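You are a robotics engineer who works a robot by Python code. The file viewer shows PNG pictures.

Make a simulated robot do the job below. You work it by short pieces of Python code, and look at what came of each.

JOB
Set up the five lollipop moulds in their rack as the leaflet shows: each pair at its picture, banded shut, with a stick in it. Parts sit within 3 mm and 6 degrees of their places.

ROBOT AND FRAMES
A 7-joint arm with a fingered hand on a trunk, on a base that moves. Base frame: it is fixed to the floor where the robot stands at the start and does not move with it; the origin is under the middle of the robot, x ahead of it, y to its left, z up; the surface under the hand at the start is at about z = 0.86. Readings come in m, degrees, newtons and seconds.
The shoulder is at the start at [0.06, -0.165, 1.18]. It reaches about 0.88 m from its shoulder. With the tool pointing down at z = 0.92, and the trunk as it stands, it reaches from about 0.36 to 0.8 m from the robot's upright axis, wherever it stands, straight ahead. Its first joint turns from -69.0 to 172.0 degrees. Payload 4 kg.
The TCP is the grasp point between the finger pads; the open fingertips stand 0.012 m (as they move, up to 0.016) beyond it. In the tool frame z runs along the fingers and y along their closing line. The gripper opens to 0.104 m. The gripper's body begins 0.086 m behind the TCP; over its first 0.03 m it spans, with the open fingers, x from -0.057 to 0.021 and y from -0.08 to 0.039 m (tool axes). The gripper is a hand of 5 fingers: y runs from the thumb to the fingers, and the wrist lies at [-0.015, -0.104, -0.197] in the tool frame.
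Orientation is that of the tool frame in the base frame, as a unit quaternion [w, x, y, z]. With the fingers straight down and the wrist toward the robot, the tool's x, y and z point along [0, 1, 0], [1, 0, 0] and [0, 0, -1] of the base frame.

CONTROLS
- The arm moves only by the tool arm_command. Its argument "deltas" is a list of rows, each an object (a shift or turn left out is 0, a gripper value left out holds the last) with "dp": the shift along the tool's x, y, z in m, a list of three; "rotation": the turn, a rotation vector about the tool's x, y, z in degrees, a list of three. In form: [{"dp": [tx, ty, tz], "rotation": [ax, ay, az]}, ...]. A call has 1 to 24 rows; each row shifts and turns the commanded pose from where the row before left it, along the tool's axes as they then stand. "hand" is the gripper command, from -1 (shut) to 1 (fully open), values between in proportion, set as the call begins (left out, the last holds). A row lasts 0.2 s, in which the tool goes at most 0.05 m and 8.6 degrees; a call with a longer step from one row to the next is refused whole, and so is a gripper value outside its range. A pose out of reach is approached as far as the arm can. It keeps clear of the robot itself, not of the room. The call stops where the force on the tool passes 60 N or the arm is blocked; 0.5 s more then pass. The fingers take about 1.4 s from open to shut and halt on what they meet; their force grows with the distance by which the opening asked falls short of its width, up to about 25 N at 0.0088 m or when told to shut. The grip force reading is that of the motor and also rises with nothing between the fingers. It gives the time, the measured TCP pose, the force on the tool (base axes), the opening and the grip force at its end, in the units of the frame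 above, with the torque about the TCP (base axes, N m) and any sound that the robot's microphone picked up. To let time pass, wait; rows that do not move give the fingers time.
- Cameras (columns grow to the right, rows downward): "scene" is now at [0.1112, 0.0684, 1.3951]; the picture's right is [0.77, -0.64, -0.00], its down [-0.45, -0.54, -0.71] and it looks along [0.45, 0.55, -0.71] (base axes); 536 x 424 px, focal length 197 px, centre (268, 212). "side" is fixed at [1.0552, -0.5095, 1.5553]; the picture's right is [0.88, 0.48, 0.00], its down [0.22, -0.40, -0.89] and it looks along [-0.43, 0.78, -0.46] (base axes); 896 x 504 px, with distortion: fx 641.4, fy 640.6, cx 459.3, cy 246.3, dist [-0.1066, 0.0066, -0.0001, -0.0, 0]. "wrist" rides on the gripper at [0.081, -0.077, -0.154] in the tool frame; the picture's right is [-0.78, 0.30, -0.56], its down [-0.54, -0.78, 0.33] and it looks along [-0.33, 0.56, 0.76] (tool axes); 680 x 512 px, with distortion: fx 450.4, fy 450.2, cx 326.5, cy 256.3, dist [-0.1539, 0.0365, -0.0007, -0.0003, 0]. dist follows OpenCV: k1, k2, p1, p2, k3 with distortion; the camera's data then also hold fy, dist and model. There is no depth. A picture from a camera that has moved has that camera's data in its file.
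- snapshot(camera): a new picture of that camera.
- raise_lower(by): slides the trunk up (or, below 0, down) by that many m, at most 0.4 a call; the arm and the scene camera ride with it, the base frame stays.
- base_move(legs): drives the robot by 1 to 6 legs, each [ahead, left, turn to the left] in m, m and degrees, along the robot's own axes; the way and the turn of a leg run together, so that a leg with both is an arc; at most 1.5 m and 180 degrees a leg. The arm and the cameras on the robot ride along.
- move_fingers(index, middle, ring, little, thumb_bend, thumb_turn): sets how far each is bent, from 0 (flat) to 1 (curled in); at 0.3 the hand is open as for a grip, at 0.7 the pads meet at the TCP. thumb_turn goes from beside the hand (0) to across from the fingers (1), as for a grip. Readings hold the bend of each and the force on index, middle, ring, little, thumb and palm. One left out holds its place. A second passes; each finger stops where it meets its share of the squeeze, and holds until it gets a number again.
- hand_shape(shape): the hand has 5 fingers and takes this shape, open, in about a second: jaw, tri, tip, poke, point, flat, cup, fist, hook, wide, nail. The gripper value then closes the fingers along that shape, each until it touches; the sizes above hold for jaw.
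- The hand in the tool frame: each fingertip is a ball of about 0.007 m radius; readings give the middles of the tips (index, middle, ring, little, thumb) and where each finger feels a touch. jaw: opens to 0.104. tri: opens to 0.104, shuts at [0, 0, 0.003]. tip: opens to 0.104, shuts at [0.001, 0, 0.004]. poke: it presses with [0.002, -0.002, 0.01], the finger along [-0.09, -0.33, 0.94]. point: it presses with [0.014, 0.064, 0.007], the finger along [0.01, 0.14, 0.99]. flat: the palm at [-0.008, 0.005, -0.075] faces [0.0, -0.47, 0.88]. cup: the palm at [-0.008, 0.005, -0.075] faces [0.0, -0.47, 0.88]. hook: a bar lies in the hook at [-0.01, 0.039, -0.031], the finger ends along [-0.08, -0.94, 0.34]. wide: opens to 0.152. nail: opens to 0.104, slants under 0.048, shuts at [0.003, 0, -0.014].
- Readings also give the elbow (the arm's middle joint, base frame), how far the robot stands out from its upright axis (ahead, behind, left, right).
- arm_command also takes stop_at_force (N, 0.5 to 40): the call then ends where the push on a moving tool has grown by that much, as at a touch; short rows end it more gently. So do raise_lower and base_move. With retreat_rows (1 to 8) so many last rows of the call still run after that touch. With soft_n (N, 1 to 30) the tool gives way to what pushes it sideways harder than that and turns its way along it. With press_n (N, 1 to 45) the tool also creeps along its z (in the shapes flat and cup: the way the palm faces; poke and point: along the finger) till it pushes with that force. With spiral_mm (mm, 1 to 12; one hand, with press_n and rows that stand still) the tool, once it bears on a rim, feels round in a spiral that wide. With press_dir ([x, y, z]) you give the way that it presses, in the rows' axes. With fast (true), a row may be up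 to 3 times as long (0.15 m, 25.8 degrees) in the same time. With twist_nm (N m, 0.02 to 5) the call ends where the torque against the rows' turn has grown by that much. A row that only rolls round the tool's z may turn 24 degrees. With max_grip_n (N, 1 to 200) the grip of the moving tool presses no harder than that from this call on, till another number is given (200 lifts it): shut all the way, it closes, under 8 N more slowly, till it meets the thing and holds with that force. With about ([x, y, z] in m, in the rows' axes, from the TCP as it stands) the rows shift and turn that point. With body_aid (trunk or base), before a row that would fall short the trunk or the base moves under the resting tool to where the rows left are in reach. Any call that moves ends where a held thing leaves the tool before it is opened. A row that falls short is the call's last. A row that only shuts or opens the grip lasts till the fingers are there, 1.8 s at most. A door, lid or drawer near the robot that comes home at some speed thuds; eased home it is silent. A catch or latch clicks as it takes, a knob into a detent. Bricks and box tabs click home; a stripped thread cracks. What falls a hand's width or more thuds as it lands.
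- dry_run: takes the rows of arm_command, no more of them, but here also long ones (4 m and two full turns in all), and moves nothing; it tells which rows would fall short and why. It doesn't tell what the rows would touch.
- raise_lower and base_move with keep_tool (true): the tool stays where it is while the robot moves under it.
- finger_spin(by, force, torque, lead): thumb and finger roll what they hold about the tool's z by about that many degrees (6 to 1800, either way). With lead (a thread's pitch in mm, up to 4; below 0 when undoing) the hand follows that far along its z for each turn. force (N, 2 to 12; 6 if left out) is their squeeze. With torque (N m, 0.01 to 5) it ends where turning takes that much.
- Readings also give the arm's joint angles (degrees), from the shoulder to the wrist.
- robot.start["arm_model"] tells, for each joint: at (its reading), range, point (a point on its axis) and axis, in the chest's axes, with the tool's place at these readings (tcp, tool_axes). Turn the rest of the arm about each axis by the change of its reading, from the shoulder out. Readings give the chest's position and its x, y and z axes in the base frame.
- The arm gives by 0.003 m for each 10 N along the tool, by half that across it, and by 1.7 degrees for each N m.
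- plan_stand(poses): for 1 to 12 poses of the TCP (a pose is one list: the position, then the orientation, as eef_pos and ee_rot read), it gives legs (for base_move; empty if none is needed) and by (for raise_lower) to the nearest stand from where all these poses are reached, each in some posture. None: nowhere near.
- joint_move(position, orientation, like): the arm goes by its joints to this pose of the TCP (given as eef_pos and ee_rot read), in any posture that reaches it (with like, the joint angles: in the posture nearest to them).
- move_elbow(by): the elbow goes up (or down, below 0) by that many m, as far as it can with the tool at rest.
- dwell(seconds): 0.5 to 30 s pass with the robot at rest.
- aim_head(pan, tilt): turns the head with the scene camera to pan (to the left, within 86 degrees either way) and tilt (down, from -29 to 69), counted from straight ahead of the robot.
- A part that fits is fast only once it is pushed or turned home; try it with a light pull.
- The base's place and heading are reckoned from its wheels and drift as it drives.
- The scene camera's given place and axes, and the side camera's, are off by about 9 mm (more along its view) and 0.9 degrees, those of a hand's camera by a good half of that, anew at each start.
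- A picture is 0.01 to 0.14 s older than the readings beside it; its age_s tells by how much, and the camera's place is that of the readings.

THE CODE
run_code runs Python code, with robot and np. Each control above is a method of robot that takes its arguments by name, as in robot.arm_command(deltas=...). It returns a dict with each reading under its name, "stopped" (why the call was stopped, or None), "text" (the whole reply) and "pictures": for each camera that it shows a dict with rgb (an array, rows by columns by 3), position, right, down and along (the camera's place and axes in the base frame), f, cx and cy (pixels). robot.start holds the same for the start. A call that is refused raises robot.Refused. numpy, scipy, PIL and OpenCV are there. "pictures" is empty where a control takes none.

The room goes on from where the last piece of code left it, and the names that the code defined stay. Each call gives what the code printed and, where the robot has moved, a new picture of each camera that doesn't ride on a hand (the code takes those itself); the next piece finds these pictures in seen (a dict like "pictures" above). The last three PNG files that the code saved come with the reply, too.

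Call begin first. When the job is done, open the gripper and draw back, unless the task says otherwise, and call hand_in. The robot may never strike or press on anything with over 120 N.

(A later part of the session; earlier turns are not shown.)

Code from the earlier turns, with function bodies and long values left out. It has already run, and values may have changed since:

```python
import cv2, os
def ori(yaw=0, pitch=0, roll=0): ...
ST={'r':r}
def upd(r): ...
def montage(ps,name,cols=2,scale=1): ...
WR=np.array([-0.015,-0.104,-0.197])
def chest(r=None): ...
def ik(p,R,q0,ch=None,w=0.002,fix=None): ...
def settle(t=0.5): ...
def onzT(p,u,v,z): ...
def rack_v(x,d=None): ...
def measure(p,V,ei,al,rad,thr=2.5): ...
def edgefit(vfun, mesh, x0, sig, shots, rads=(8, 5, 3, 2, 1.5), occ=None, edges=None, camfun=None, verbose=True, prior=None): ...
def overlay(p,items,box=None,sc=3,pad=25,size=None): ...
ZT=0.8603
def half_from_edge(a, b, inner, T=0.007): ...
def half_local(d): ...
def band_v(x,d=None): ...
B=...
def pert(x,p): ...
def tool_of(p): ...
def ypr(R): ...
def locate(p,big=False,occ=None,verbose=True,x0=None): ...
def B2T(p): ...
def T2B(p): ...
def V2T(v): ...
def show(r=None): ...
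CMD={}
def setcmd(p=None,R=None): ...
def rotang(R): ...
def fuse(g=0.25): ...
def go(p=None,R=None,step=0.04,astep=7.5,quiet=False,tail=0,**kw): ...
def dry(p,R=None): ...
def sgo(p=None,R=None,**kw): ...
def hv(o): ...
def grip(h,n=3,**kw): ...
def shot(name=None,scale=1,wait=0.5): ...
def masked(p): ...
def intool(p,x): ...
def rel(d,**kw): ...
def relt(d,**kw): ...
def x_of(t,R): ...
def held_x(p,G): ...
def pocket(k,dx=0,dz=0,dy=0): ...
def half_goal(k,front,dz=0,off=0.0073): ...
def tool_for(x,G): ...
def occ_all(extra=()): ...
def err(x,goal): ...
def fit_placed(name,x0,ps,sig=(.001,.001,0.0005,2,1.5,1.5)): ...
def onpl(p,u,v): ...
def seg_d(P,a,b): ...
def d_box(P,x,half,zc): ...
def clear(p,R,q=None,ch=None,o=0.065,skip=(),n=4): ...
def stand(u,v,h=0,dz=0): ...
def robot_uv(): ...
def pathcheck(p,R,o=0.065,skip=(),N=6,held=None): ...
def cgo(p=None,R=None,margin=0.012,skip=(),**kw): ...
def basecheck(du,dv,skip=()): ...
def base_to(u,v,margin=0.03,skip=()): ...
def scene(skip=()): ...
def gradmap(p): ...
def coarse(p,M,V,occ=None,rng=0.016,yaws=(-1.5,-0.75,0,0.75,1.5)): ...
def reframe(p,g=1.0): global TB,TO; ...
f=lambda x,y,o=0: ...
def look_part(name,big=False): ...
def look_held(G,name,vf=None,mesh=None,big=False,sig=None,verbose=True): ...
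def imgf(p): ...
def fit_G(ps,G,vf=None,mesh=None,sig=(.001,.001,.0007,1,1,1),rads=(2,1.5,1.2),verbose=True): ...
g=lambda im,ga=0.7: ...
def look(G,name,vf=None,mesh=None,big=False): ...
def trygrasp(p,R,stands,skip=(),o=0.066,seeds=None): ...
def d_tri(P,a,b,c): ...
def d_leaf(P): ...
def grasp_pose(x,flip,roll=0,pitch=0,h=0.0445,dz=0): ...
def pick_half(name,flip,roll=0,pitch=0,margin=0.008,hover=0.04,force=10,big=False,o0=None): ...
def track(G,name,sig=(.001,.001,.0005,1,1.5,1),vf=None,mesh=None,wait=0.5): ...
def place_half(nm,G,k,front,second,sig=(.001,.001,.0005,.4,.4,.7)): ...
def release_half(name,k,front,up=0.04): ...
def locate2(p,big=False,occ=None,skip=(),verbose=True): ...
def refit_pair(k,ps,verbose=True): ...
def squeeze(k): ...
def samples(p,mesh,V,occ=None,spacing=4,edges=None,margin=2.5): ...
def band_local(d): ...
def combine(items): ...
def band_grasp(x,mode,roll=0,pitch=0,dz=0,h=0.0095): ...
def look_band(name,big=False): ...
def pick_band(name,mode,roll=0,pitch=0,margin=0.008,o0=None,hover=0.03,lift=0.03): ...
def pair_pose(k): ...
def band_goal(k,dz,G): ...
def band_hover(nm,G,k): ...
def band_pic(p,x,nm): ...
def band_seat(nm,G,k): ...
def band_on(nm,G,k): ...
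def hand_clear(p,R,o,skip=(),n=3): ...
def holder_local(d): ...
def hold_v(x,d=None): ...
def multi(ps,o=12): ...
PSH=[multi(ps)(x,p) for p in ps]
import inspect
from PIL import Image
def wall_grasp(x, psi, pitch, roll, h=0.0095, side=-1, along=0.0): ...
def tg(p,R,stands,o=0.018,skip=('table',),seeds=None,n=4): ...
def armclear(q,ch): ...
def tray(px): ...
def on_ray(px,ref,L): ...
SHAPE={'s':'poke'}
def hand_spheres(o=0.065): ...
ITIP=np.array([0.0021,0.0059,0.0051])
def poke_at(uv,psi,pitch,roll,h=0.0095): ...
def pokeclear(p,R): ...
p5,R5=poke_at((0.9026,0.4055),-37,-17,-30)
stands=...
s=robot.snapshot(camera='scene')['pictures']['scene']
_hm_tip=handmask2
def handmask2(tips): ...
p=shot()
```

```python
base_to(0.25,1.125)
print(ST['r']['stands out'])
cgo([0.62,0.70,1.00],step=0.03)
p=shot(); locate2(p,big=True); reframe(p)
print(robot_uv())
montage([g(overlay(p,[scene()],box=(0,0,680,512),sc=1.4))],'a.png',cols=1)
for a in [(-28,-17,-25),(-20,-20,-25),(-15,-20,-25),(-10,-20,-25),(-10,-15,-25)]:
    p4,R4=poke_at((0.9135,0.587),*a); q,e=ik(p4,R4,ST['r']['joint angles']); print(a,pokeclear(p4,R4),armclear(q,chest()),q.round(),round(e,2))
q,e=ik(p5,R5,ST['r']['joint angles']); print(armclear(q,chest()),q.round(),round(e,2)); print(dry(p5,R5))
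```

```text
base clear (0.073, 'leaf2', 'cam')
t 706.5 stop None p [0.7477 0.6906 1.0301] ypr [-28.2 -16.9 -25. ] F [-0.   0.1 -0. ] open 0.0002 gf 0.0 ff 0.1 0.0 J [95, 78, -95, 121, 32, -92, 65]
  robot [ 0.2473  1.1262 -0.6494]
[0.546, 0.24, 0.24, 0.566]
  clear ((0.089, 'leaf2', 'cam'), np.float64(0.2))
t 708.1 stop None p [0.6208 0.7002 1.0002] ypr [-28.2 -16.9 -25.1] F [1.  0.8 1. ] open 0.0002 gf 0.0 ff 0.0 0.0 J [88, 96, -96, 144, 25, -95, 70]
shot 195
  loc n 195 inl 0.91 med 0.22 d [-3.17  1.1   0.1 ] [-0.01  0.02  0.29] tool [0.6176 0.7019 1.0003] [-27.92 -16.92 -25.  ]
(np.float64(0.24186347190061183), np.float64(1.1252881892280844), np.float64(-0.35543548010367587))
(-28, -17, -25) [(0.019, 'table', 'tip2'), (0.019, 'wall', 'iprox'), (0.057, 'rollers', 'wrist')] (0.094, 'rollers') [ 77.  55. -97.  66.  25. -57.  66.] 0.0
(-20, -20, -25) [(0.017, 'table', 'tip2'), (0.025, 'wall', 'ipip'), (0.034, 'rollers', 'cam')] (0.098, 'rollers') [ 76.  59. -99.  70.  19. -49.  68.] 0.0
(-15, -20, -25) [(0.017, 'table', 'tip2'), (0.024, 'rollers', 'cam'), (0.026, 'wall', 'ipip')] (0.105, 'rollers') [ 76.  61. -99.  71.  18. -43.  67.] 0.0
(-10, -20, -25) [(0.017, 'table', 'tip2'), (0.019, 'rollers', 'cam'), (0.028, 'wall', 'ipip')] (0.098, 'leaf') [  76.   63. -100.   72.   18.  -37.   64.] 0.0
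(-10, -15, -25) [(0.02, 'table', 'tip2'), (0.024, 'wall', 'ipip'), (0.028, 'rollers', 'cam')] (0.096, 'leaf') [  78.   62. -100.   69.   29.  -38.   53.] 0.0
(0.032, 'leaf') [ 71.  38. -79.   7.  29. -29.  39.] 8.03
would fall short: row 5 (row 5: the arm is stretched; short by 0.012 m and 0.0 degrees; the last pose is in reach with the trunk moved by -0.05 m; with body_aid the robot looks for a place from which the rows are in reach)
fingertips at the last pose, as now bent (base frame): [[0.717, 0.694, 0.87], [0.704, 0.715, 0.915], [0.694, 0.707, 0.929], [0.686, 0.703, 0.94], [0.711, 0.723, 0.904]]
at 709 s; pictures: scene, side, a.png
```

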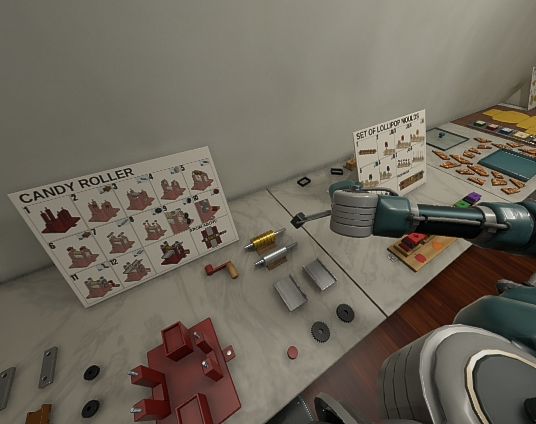

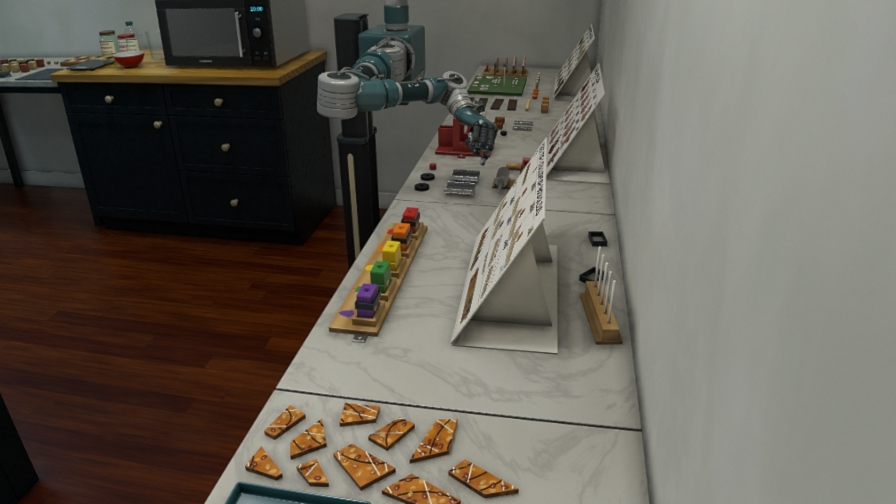

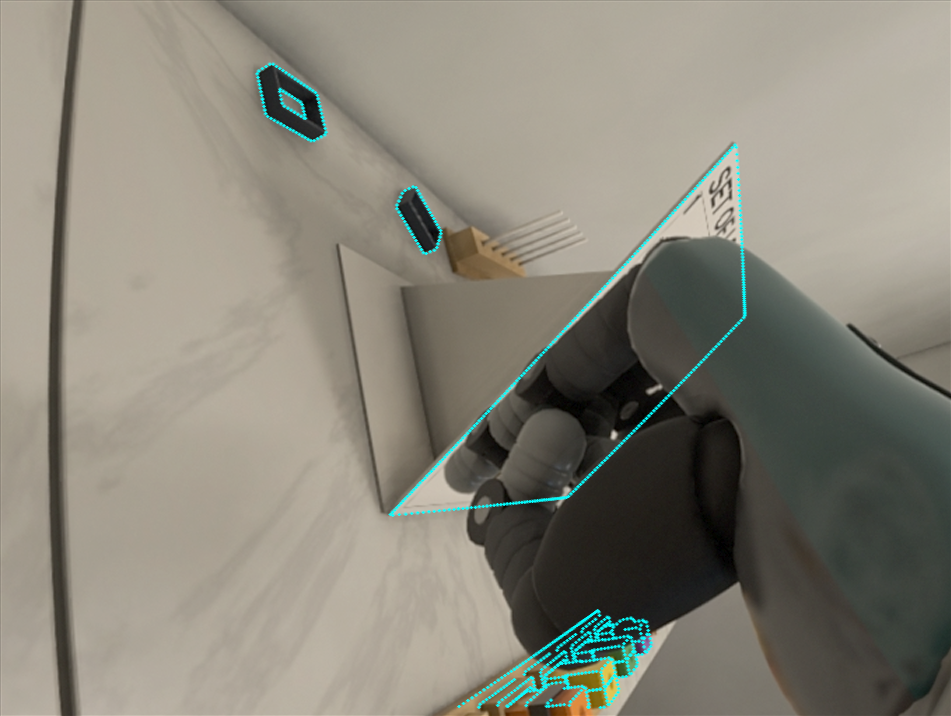

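```python
A4=(-24,-18,-24)
cgo(*poke_at((0.85,0.62),*A4,h=0.07),step=0.03,margin=0.015)
cgo(*poke_at((0.9135,0.587),*A4,h=0.035),step=0.015,margin=0.012,stop_at_force=4)
p,x=look_band('b4')
montage([g(overlay(p,[scene()],box=(0,0,680,512),sc=1.6))],'a.png',cols=1)
tp,tR=tool_of(p); print('tip',(tp+tR@ITIP).round(4))
def side_crop(box=(500,130,700,360),sc=4,name='b.png'):
    s=robot.snapshot(camera='side')['pictures']['side']['rgb']; im=g(cv2.resize(s[box[1]:box[3],box[0]:box[2]],None,fx=sc,fy=sc,interpolation=cv2.INTER_CUBIC),0.8)
    if name: Image.fromarray(im).save(name)
    return im
_=side_crop()
```

```text
clear ((0.049, 'rollers', 'cam'), np.float64(1.0))
t 710.9 stop None p [0.8448 0.6225 0.9326] ypr [-24.1 -17.8 -24. ] F [0.3 0.2 0.2] open 0.0002 gf 0.0 ff 0.0 0.0 J [80, 70, -96, 93, 22, -65, 67]
  clear ((0.023, 'wall', 'iprox'), np.float64(1.0))
t 714.4 stop None p [0.9082 0.5901 0.897 ] ypr [-24.1 -18.  -23.8] F [-0.8 -0.1  0. ] open 0.0002 gf 0.1 ff 0.1 0.0 J [76, 59, -94, 71, 24, -54, 64]
shot 196
  no landmarks; tool [0.9078 0.5914 0.8974]
  band b4 n 101 inl 0.99 [  0.9187   0.5865   0.8603 101.0632] d [0.5 0.4]
tip [0.9144 0.5883 0.894 ]
at 715 s; pictures: scene, side, a.png, b.png
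```

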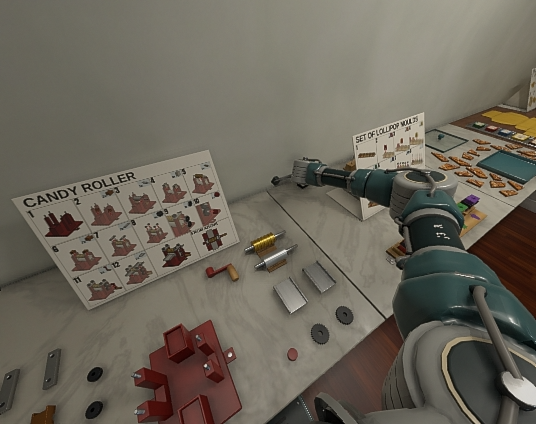

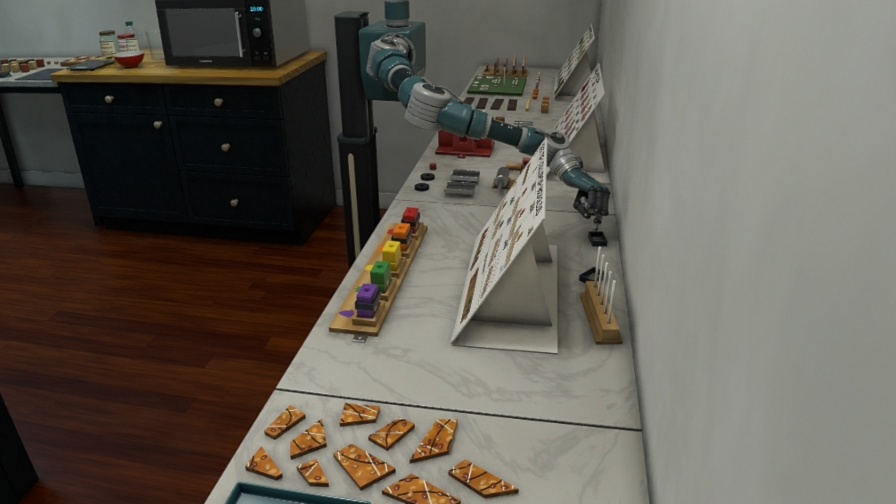

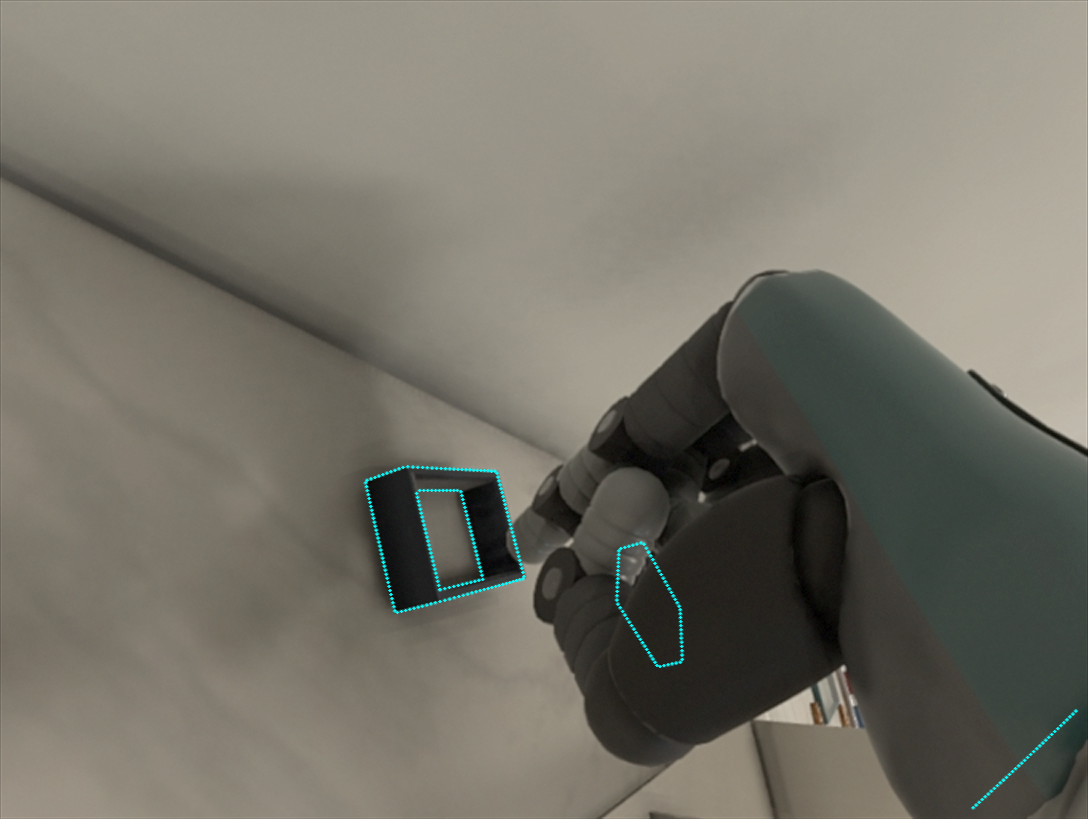

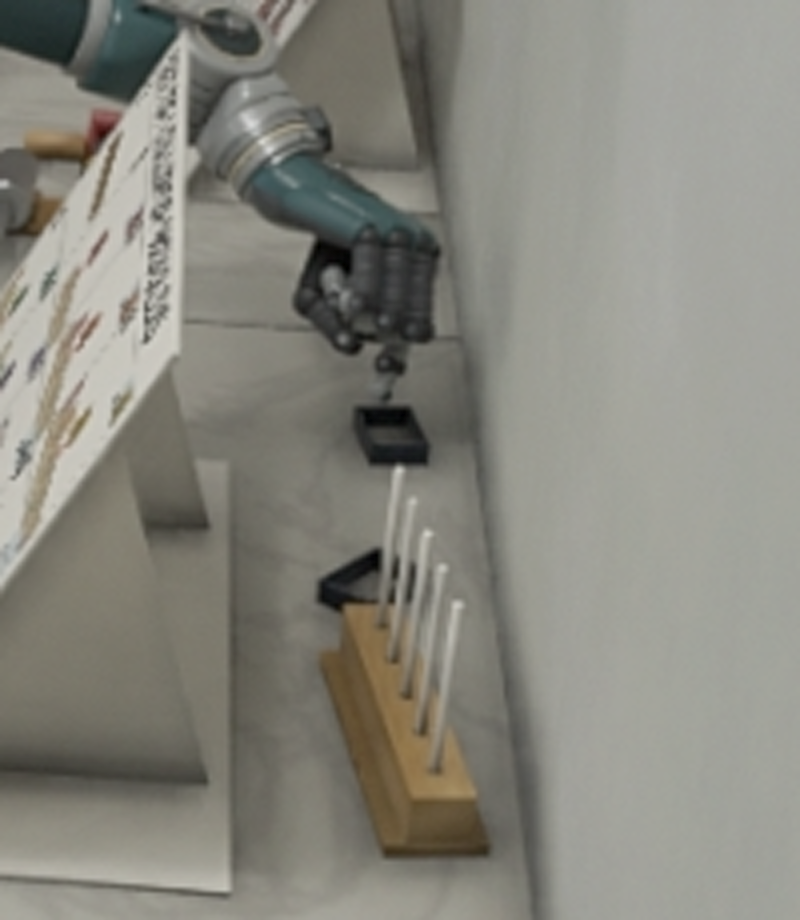

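```python
r=go(*poke_at((0.9145,0.586),*A4,h=0.0095),step=0.004,stop_at_force=3,tail=1)
p1=shot()
if not r['stopped']:
    r=go(*poke_at((0.872,0.595),*A4,h=0.0095),step=0.004,stop_at_force=3,tail=1)
p=shot()
montage([g(p1['rgb']),g(p['rgb'])],'a.png'); _=side_crop()
```

```text
t 716.9 stop None p [0.9087 0.5893 0.8741] ypr [-24.1 -17.9 -23.9] F [ 0.2  0.2 -0.2] open 0.0002 gf 0.0 ff 0.0 0.0 J [73, 58, -94, 68, 22, -52, 66]
shot 197
t 720.0 stop None p [0.8652 0.5975 0.8748] ypr [-23.8 -18.  -24.2] F [0.5 0.2 0.5] open 0.0002 gf 0.0 ff 0.3 0.0 J [74, 64, -97, 81, 19, -57, 71]
shot 198
at 721 s; pictures: scene, side, a.png, b.png
```

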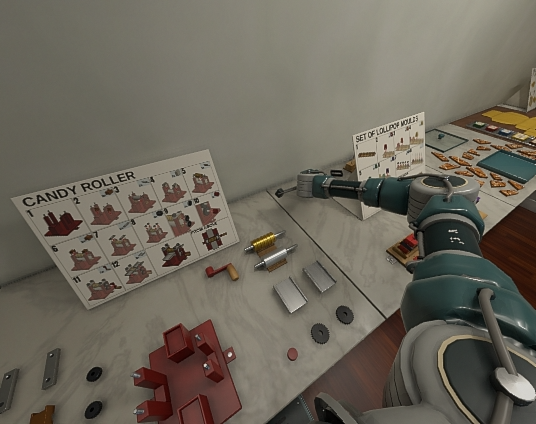

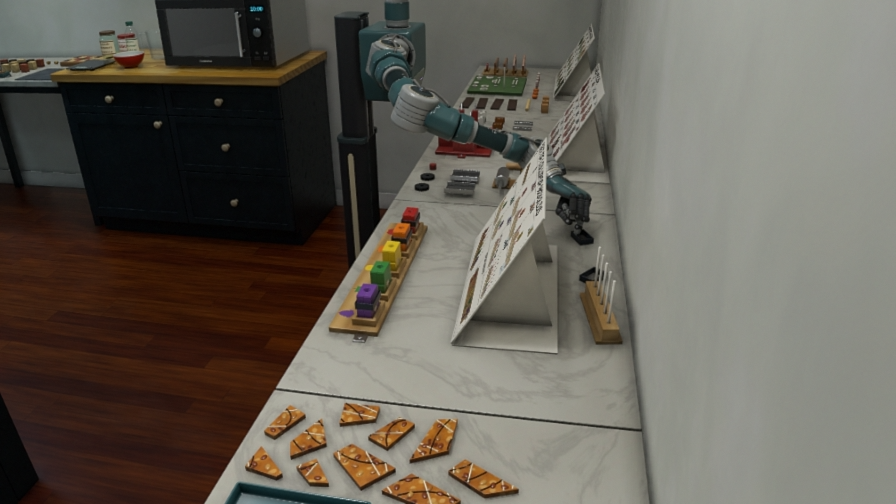

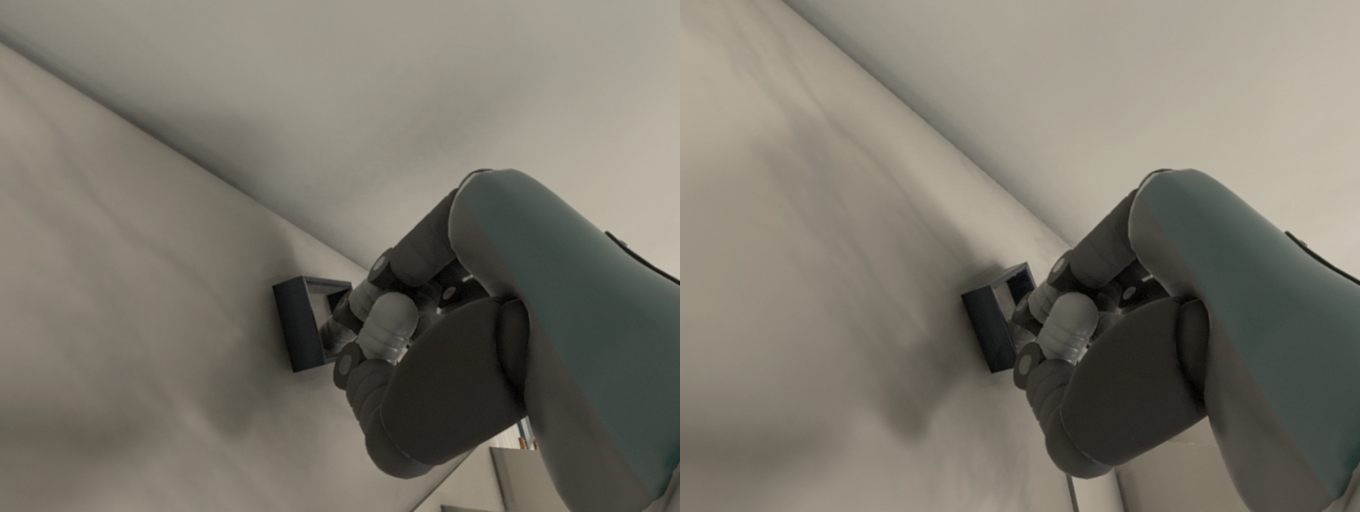

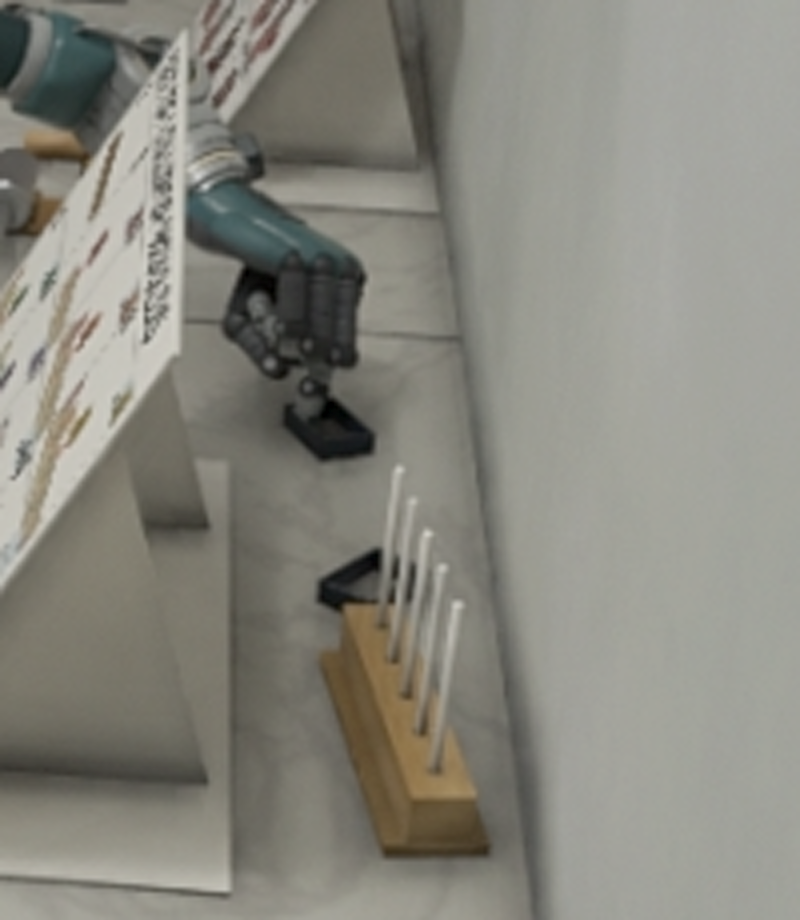

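```python
A=(-20,-10,-10)
def drag(uv,A,h=0.0095,step=0.005):
    r=cgo(*poke_at(uv,*A,h=h),step=step,astep=1.5,margin=0.012,skip=('table',),stop_at_force=3,tail=1)
    if r['stopped']: raise RuntimeError('touch')
drag((0.82,0.625),A)
drag((0.68,0.635),A)
drag((0.678,0.68),A)
p1=shot()
rel([0.002,-0.003,0.0],quiet=True)
cgo(*poke_at((0.68,0.677),*A,h=0.06),step=0.008,skip=('table',))
p=shot()
montage([g(p1['rgb']),g(p['rgb'])],'a.png')
```

```text
clear ((0.017, 'rollers', 'cam'), np.float64(0.5))
t 723.3 stop None p [0.8133 0.6257 0.8755] ypr [-20.1  -9.8 -10.3] F [ 0.2 -0.1  0.4] open 0.0002 gf 0.0 ff 0.2 0.0 J [74, 77, -94, 92, 36, -46, 61]
  clear ((0.037, 'rollers', 'cam'), np.float64(1.0))
t 730.0 stop None p [0.6728 0.6358 0.876 ] ypr [-20.1  -9.8 -10.3] F [ 0.3 -1.3 -0.1] open 0.0002 gf 0.0 ff 0.2 0.0 J [68, 98, -96, 117, 24, -46, 73]
  clear ((0.036, 'rollers', 'cam'), np.float64(0.5))
t 732.4 stop None p [0.6707 0.6824 0.8761] ypr [-20.1  -9.8 -10.3] F [-1.  -0.4  0. ] open 0.0002 gf 0.1 ff 0.2 0.0 J [67, 95, -95, 123, 21, -54, 78]
shot 199
  clear ((0.061, 'rollers', 'cam'), np.float64(0.5))
t 735.4 stop None p [0.6718 0.6772 0.9271] ypr [-20.1  -9.9 -10.2] F [0.2 0.5 0.5] open 0.0002 gf 0.0 ff 0.0 0.0 J [70, 99, -88, 126, 32, -57, 67]
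shot 200
at 736 s; pictures: scene, side, a.png
```

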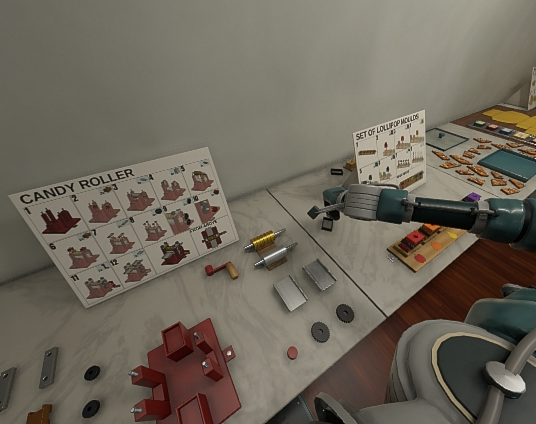

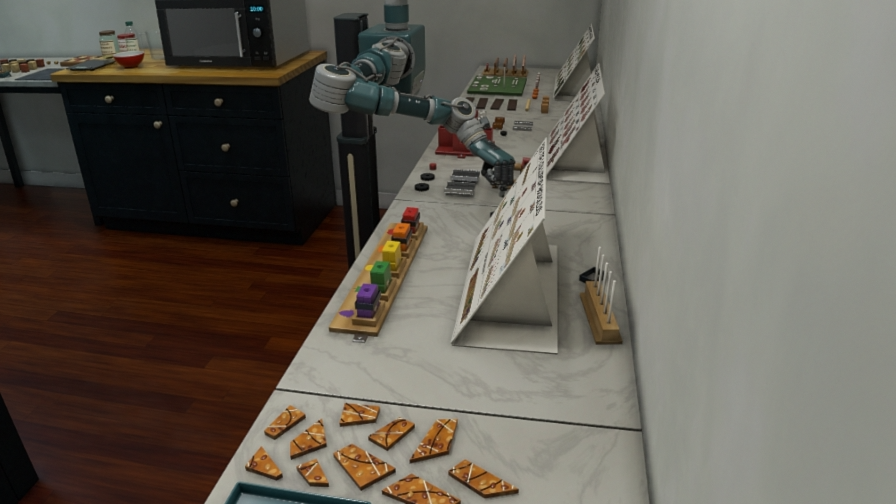

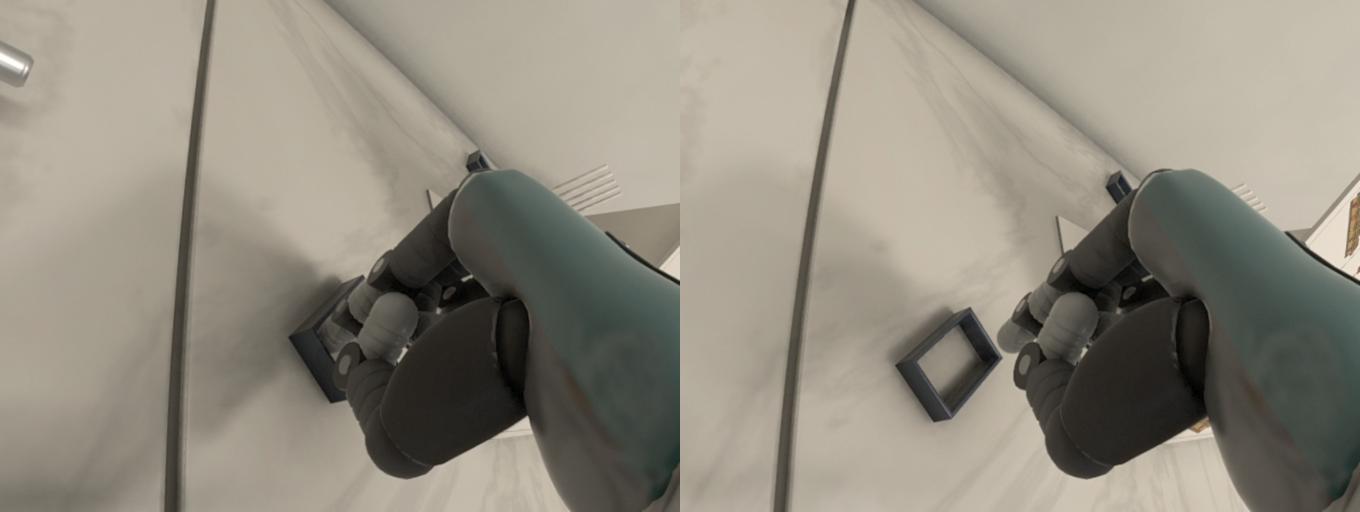

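```python
def fit_band_px(name,p,corners):
    P=np.array([onzT(p,u,v,ZT+0.0131) for u,v in corners]); c=P.mean(0)
    d=(P[1]-P[0]+P[2]-P[3]); B[name]=np.array([c[0],c[1],ZT,np.degrees(np.arctan2(d[1],d[0]))%180,0,0]); print(B[name],np.linalg.norm(P[1]-P[0]),np.linalg.norm(P[2]-P[1]))
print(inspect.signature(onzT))
fit_band_px('b4',p,[(233,359),(290,307),(322,357),(271,418)])
p,x=look_band('b4')
u0,v0,h0=robot_uv()
for st in [(u0,v0,h0,-0.06),(u0+0.02,v0,h0,-0.06),(u0+0.02,v0-0.02,h0,-0.05),(u0+0.03,v0,h0,-0.04),(u0+0.03,v0-0.02,h0,-0.03)]:
    for r in tg(p5,R5,[st],seeds=[[75,50,-97,40,35,-45,55]]): print(np.round(st,3),r[1],r[3],r[4])
s=robot.snapshot(camera='scene')['pictures']['scene']
upd(robot.aim_head(pan=0,tilt=69)); s=robot.snapshot(camera='scene')['pictures']['scene']
Image.fromarray(g(cv2.resize(s['rgb'],None,fx=2,fy=2,interpolation=cv2.INTER_CUBIC),0.55)).save('a.png')
_=side_crop((300,0,560,290),3)
```

```text
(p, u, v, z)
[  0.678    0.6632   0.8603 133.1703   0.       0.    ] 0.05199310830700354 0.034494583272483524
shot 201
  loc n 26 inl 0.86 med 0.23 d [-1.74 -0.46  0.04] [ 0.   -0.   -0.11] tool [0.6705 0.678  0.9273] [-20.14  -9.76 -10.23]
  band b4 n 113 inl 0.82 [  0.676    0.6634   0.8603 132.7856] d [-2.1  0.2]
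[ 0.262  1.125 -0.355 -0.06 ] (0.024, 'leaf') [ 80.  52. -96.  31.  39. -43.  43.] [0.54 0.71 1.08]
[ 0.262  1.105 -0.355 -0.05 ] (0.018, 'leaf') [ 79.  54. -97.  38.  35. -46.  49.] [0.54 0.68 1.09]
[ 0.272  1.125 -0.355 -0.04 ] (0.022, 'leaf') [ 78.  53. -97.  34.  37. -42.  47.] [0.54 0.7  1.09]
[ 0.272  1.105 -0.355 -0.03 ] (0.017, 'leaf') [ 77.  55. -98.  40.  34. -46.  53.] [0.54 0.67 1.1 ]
at 738 s; pictures: scene, side, a.png, b.png
```

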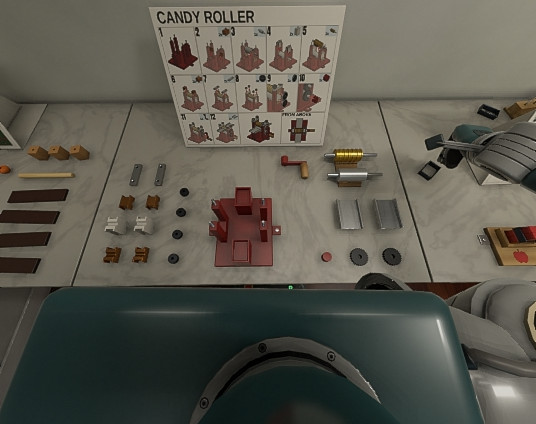

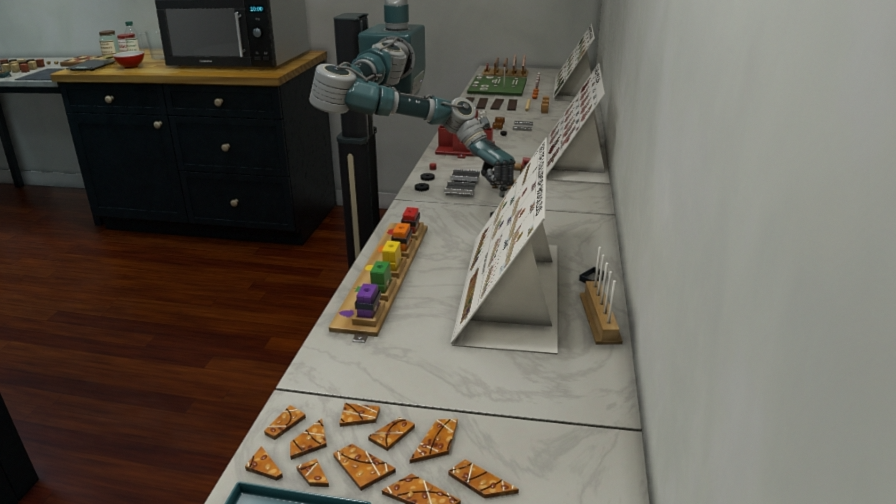

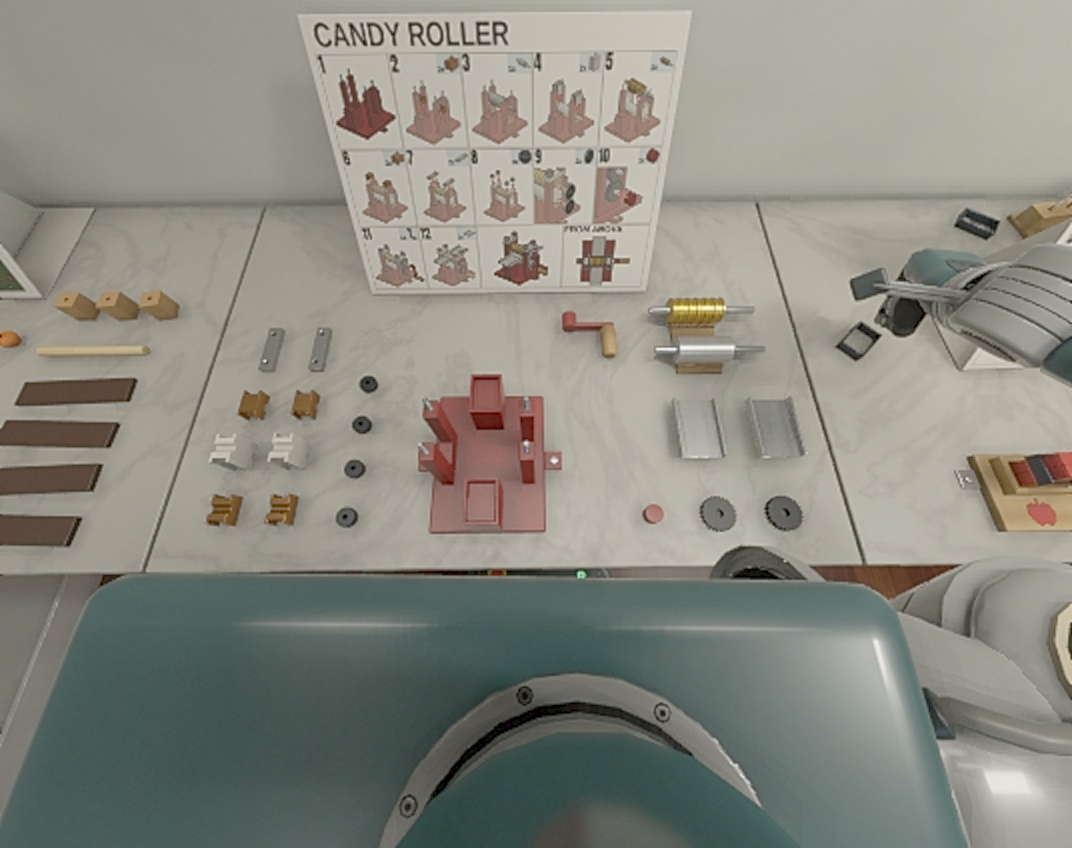

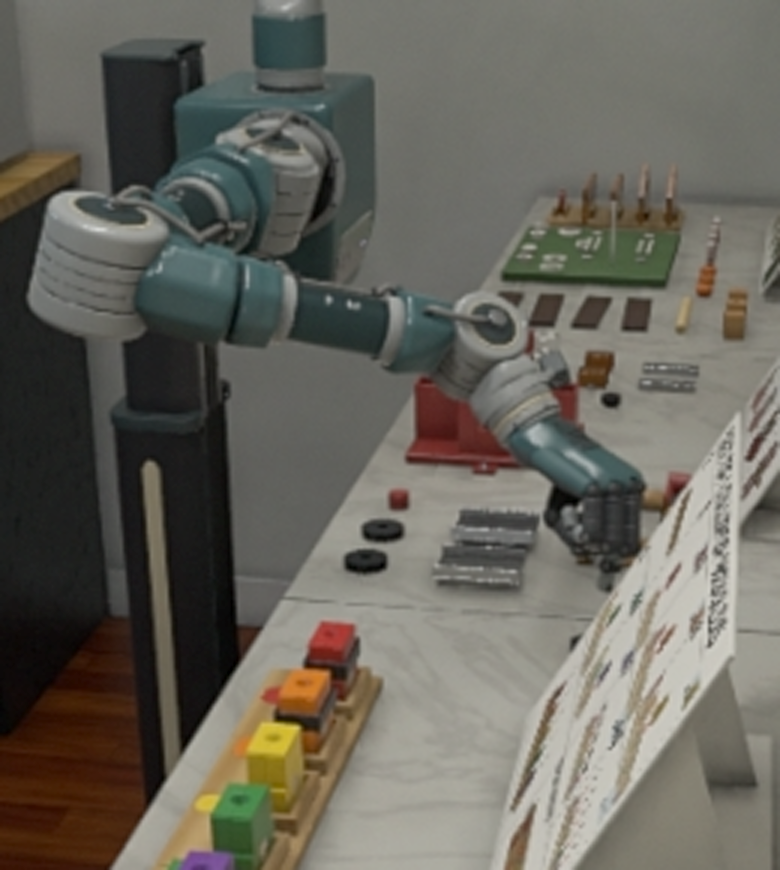

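```python
A5=(-37,-17,-30)
cgo([0.62,0.67,1.045],ori(-28,-17,-25),step=0.03,astep=5)
base_to(0.29,1.15)
r=upd(robot.raise_lower(by=-0.045)); settle(0.5); setcmd(); show()
upd(robot.aim_head(pan=-45,tilt=40))
p=shot(); locate2(p,big=True); reframe(p); print(robot_uv())
q,e=ik(p5,R5,[78,52,-97,35,38,-43,45]); print(armclear(q,chest()),q.round(),round(e,2)); print(dry(p5,R5))
montage([g(overlay(p,[scene()],box=(0,0,680,512),sc=1.4))],'a.png',cols=1)
```

```text
clear ((0.079, 'table', 'itip'), np.float64(0.2))
t 739.2 stop None p [0.6214 0.6692 1.0455] ypr [-27.5 -17.2 -24.9] F [ 0.1 -0.  -0.1] open 0.0002 gf 0.0 ff 0.0 0.0 J [75, 102, -74, 140, 34, -89, 63]
  base clear (0.129, 'leaf2', 'cam')
t 741.6 stop None p [0.6712 0.6966 1.0439] ypr [-27.6 -17.1 -24.7] F [-0.   0.1 -0.1] open 0.0002 gf 0.1 ff 0.0 0.1 J [75, 102, -74, 140, 34, -89, 63]
  robot [ 0.2915  1.1527 -0.1554]
t 743.3 stop None p [0.6707 0.6956 0.9993] ypr [-27.6 -17.1 -24.7] F [-0.1  0.2 -0. ] open 0.0002 gf 0.1 ff 0.0 0.0 J [74, 102, -73, 140, 34, -89, 63]
shot 202
  loc n 206 inl 0.78 med 0.23 d [-2.14 -2.47 -0.15] [ 0.01 -0.02  0.15] tool [0.6684 0.6943 0.9992] [-27.43 -17.06 -24.81]
(np.float64(0.2880708025773772), np.float64(1.1492168591178058), np.float64(-0.0018809748435870688))
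(0.024, 'leaf') [ 78.  56. -97.  34.  38. -41.  45.] 0.0
every row is in reach
fingertips at the last pose, as now bent (base frame): [[0.717, 0.696, 0.87], [0.705, 0.716, 0.916], [0.695, 0.709, 0.929], [0.688, 0.704, 0.94], [0.712, 0.725, 0.904]]
at 745 s; pictures: scene, side, a.png
```

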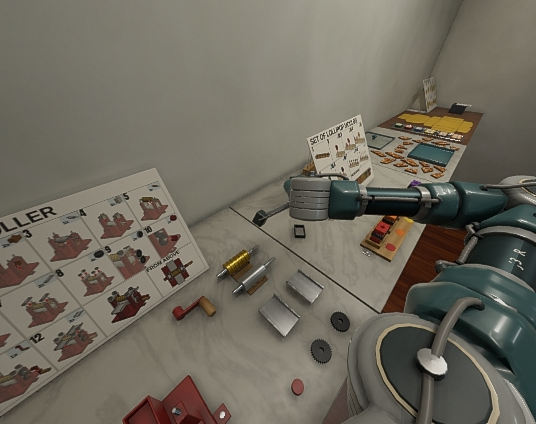

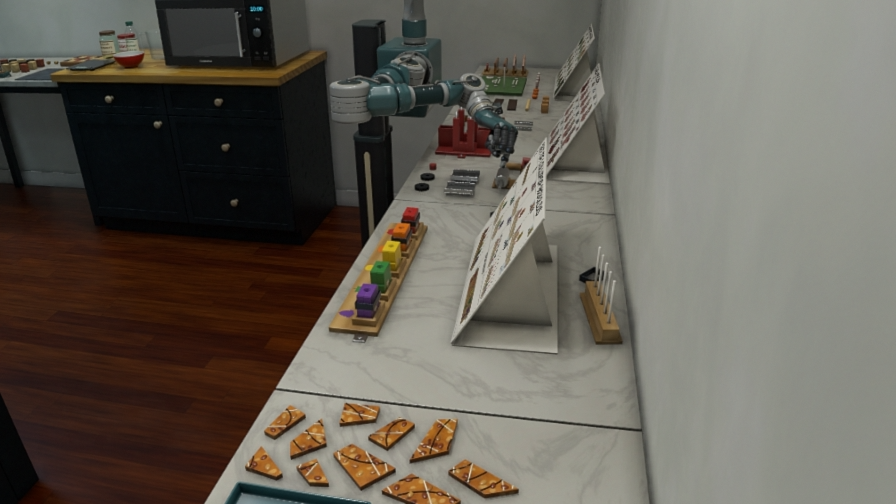

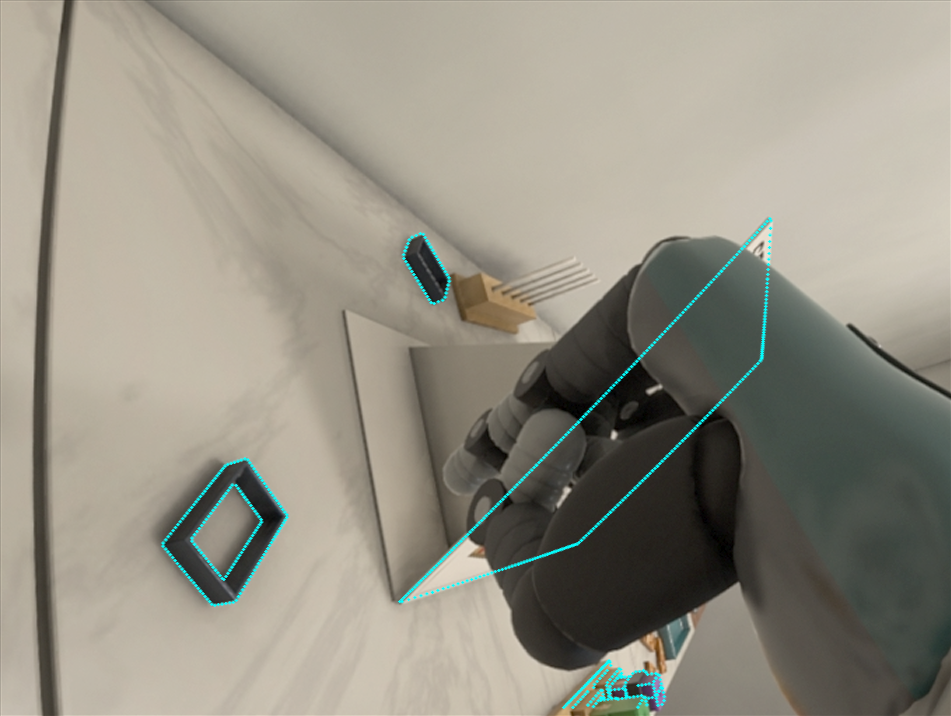

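```python
print([onzT(p,u/1.4,v/1.4,ZT).round(4) for u,v in [(150,3),(300,121),(400,203),(460,252)]])
cgo(*poke_at((0.87,0.62),*A5,h=0.06),step=0.03,astep=4,margin=0.015)
cgo(*poke_at((0.897,0.53),*A5,h=0.035),step=0.01,margin=0.015,stop_at_force=3)
p1=shot(); PSH.append(p1)
r=cgo(*poke_at((0.9,0.46),*A5,h=0.028),step=0.005,margin=0.015,stop_at_force=3,skip=('table',))
p,x=look_band('b5')
montage([g(overlay(p1,[scene()],box=(0,0,680,512),sc=1.3)),g(overlay(p,[scene()],box=(0,0,680,512),sc=1.3))],'a.png')
_=side_crop((470,90,680,360),4)
print(clear(CMD['p'],CMD['R'],np.array(ST['r']['joint angles']),None,0.02,('table',)))
```

```text
[array([0.9662, 0.7021, 0.8603]), array([0.9689, 0.5651, 0.8603]), array([0.9697, 0.4207, 0.8603]), array([0.9717, 0.2918, 0.8603])]
  clear ((0.052, 'rollers', 'cam'), np.float64(0.75))
t 747.4 stop None p [0.8668 0.6256 0.9245] ypr [-37. -17. -30.] F [ 0.9 -0.3 -0.3] open 0.0002 gf 0.1 ff 0.1 0.0 J [71, 67, -76, 91, 21, -86, 60]
  clear ((0.028, 'table', 'itip'), np.float64(1.0))
t 751.6 stop None p [0.8924 0.5348 0.898 ] ypr [-36.9 -17.1 -29.8] F [-0.4 -0.1  0.2] open 0.0002 gf 0.0 ff 0.0 0.1 J [70, 65, -77, 72, 21, -69, 55]
shot 203
  clear ((0.026, 'wall', 'imcp'), np.float64(1.0))
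t 755.5 stop None p [0.8967 0.4663 0.8905] ypr [-37.  -17.2 -29.8] F [-0.7  0.2  0.2] open 0.0002 gf 0.0 ff 0.0 0.1 J [69, 63, -75, 57, 23, -57, 48]
shot 204
  no landmarks; tool [0.8969 0.4665 0.8918]
  band b5 n 29 inl 0.97 [ 0.907   0.4031  0.8603 53.0397] d [ 1.4 -0.1]
Traceback (most recent call last):
  File "code104", line 6, in <module>
    p,x=look_band('b5')
        ~~~~~~~~~^^^^^^
  File "code75", line 10, in look_band
    Image.fromarray(g(overlay(p,[(BAND,band_v(x))],sc=4,size=110))).save('a.png'); raise RuntimeError('poor fit')
                                                                                   ^^^^^^^^^^^^^^^^^^^^^^^^^^^^^^
RuntimeError: poor fit
at 756 s; pictures: scene, side, a.png
```

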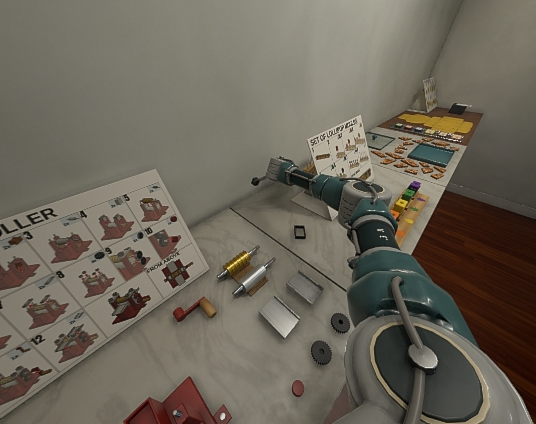

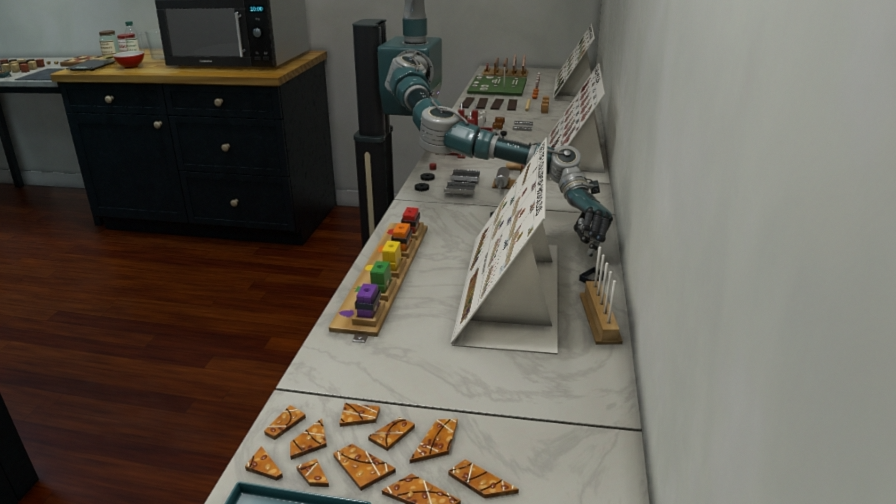

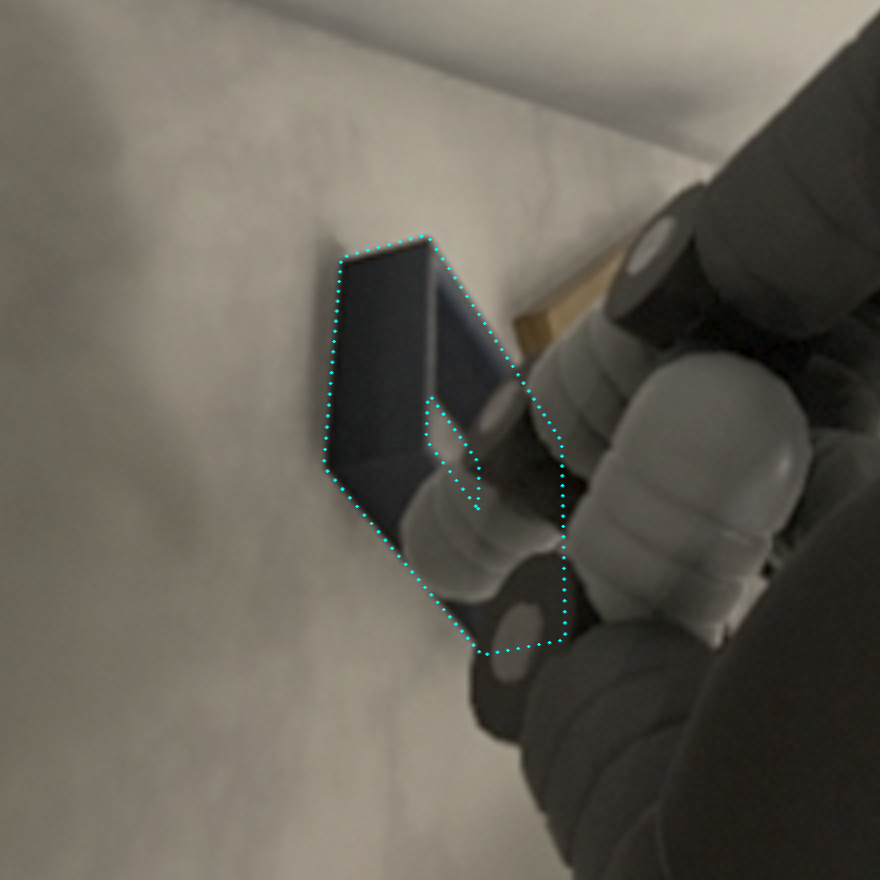

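```python
B['b5']=np.array([0.907,0.4031,ZT,53.1,0,0])
r=cgo(*poke_at((0.9045,0.408),*A5,h=0.025),step=0.004,margin=0.012,stop_at_force=3,skip=('table',),tail=1)
print(clear(CMD['p'],CMD['R'],np.array(ST['r']['joint angles']),None,0.02,('table',)))
p1=shot(); s1=side_crop((470,90,680,360),3,None)
if not r['stopped']:
    r=cgo(*poke_at((0.9045,0.408),*A5,h=0.0095),step=0.003,margin=0.012,stop_at_force=3,skip=('table',),tail=1)
p2=shot(); s2=side_crop((470,90,680,360),3,None)
montage([g(p1['rgb']),g(p2['rgb'])],'a.png'); montage([s1,s2],'b.png')
```

```text
clear ((0.022, 'leaf', 'fore'), np.float64(1.0))
t 759.8 stop None p [0.9009 0.4137 0.8894] ypr [-37.  -17.2 -29.8] F [ 0.1  0.1 -0.1] open 0.0002 gf 0.1 ff 0.0 0.0 J [71, 58, -74, 39, 26, -46, 40]
[(0.021, 'leaf', 'fore'), (0.023, 'wall', 'imcp'), (0.06, 'sticks', 'cpip'), (0.062, 'holder', 'itip')]
shot 205
  clear ((0.023, 'wall', 'imcp'), np.float64(0.5))
t 762.2 stop None p [0.9015 0.4136 0.874 ] ypr [-37.  -17.2 -29.8] F [0.2 0.2 0. ] open 0.0002 gf 0.1 ff 0.0 0.0 J [69, 57, -74, 37, 26, -45, 41]
shot 206
at 763 s; pictures: scene, side, a.png, b.png
```

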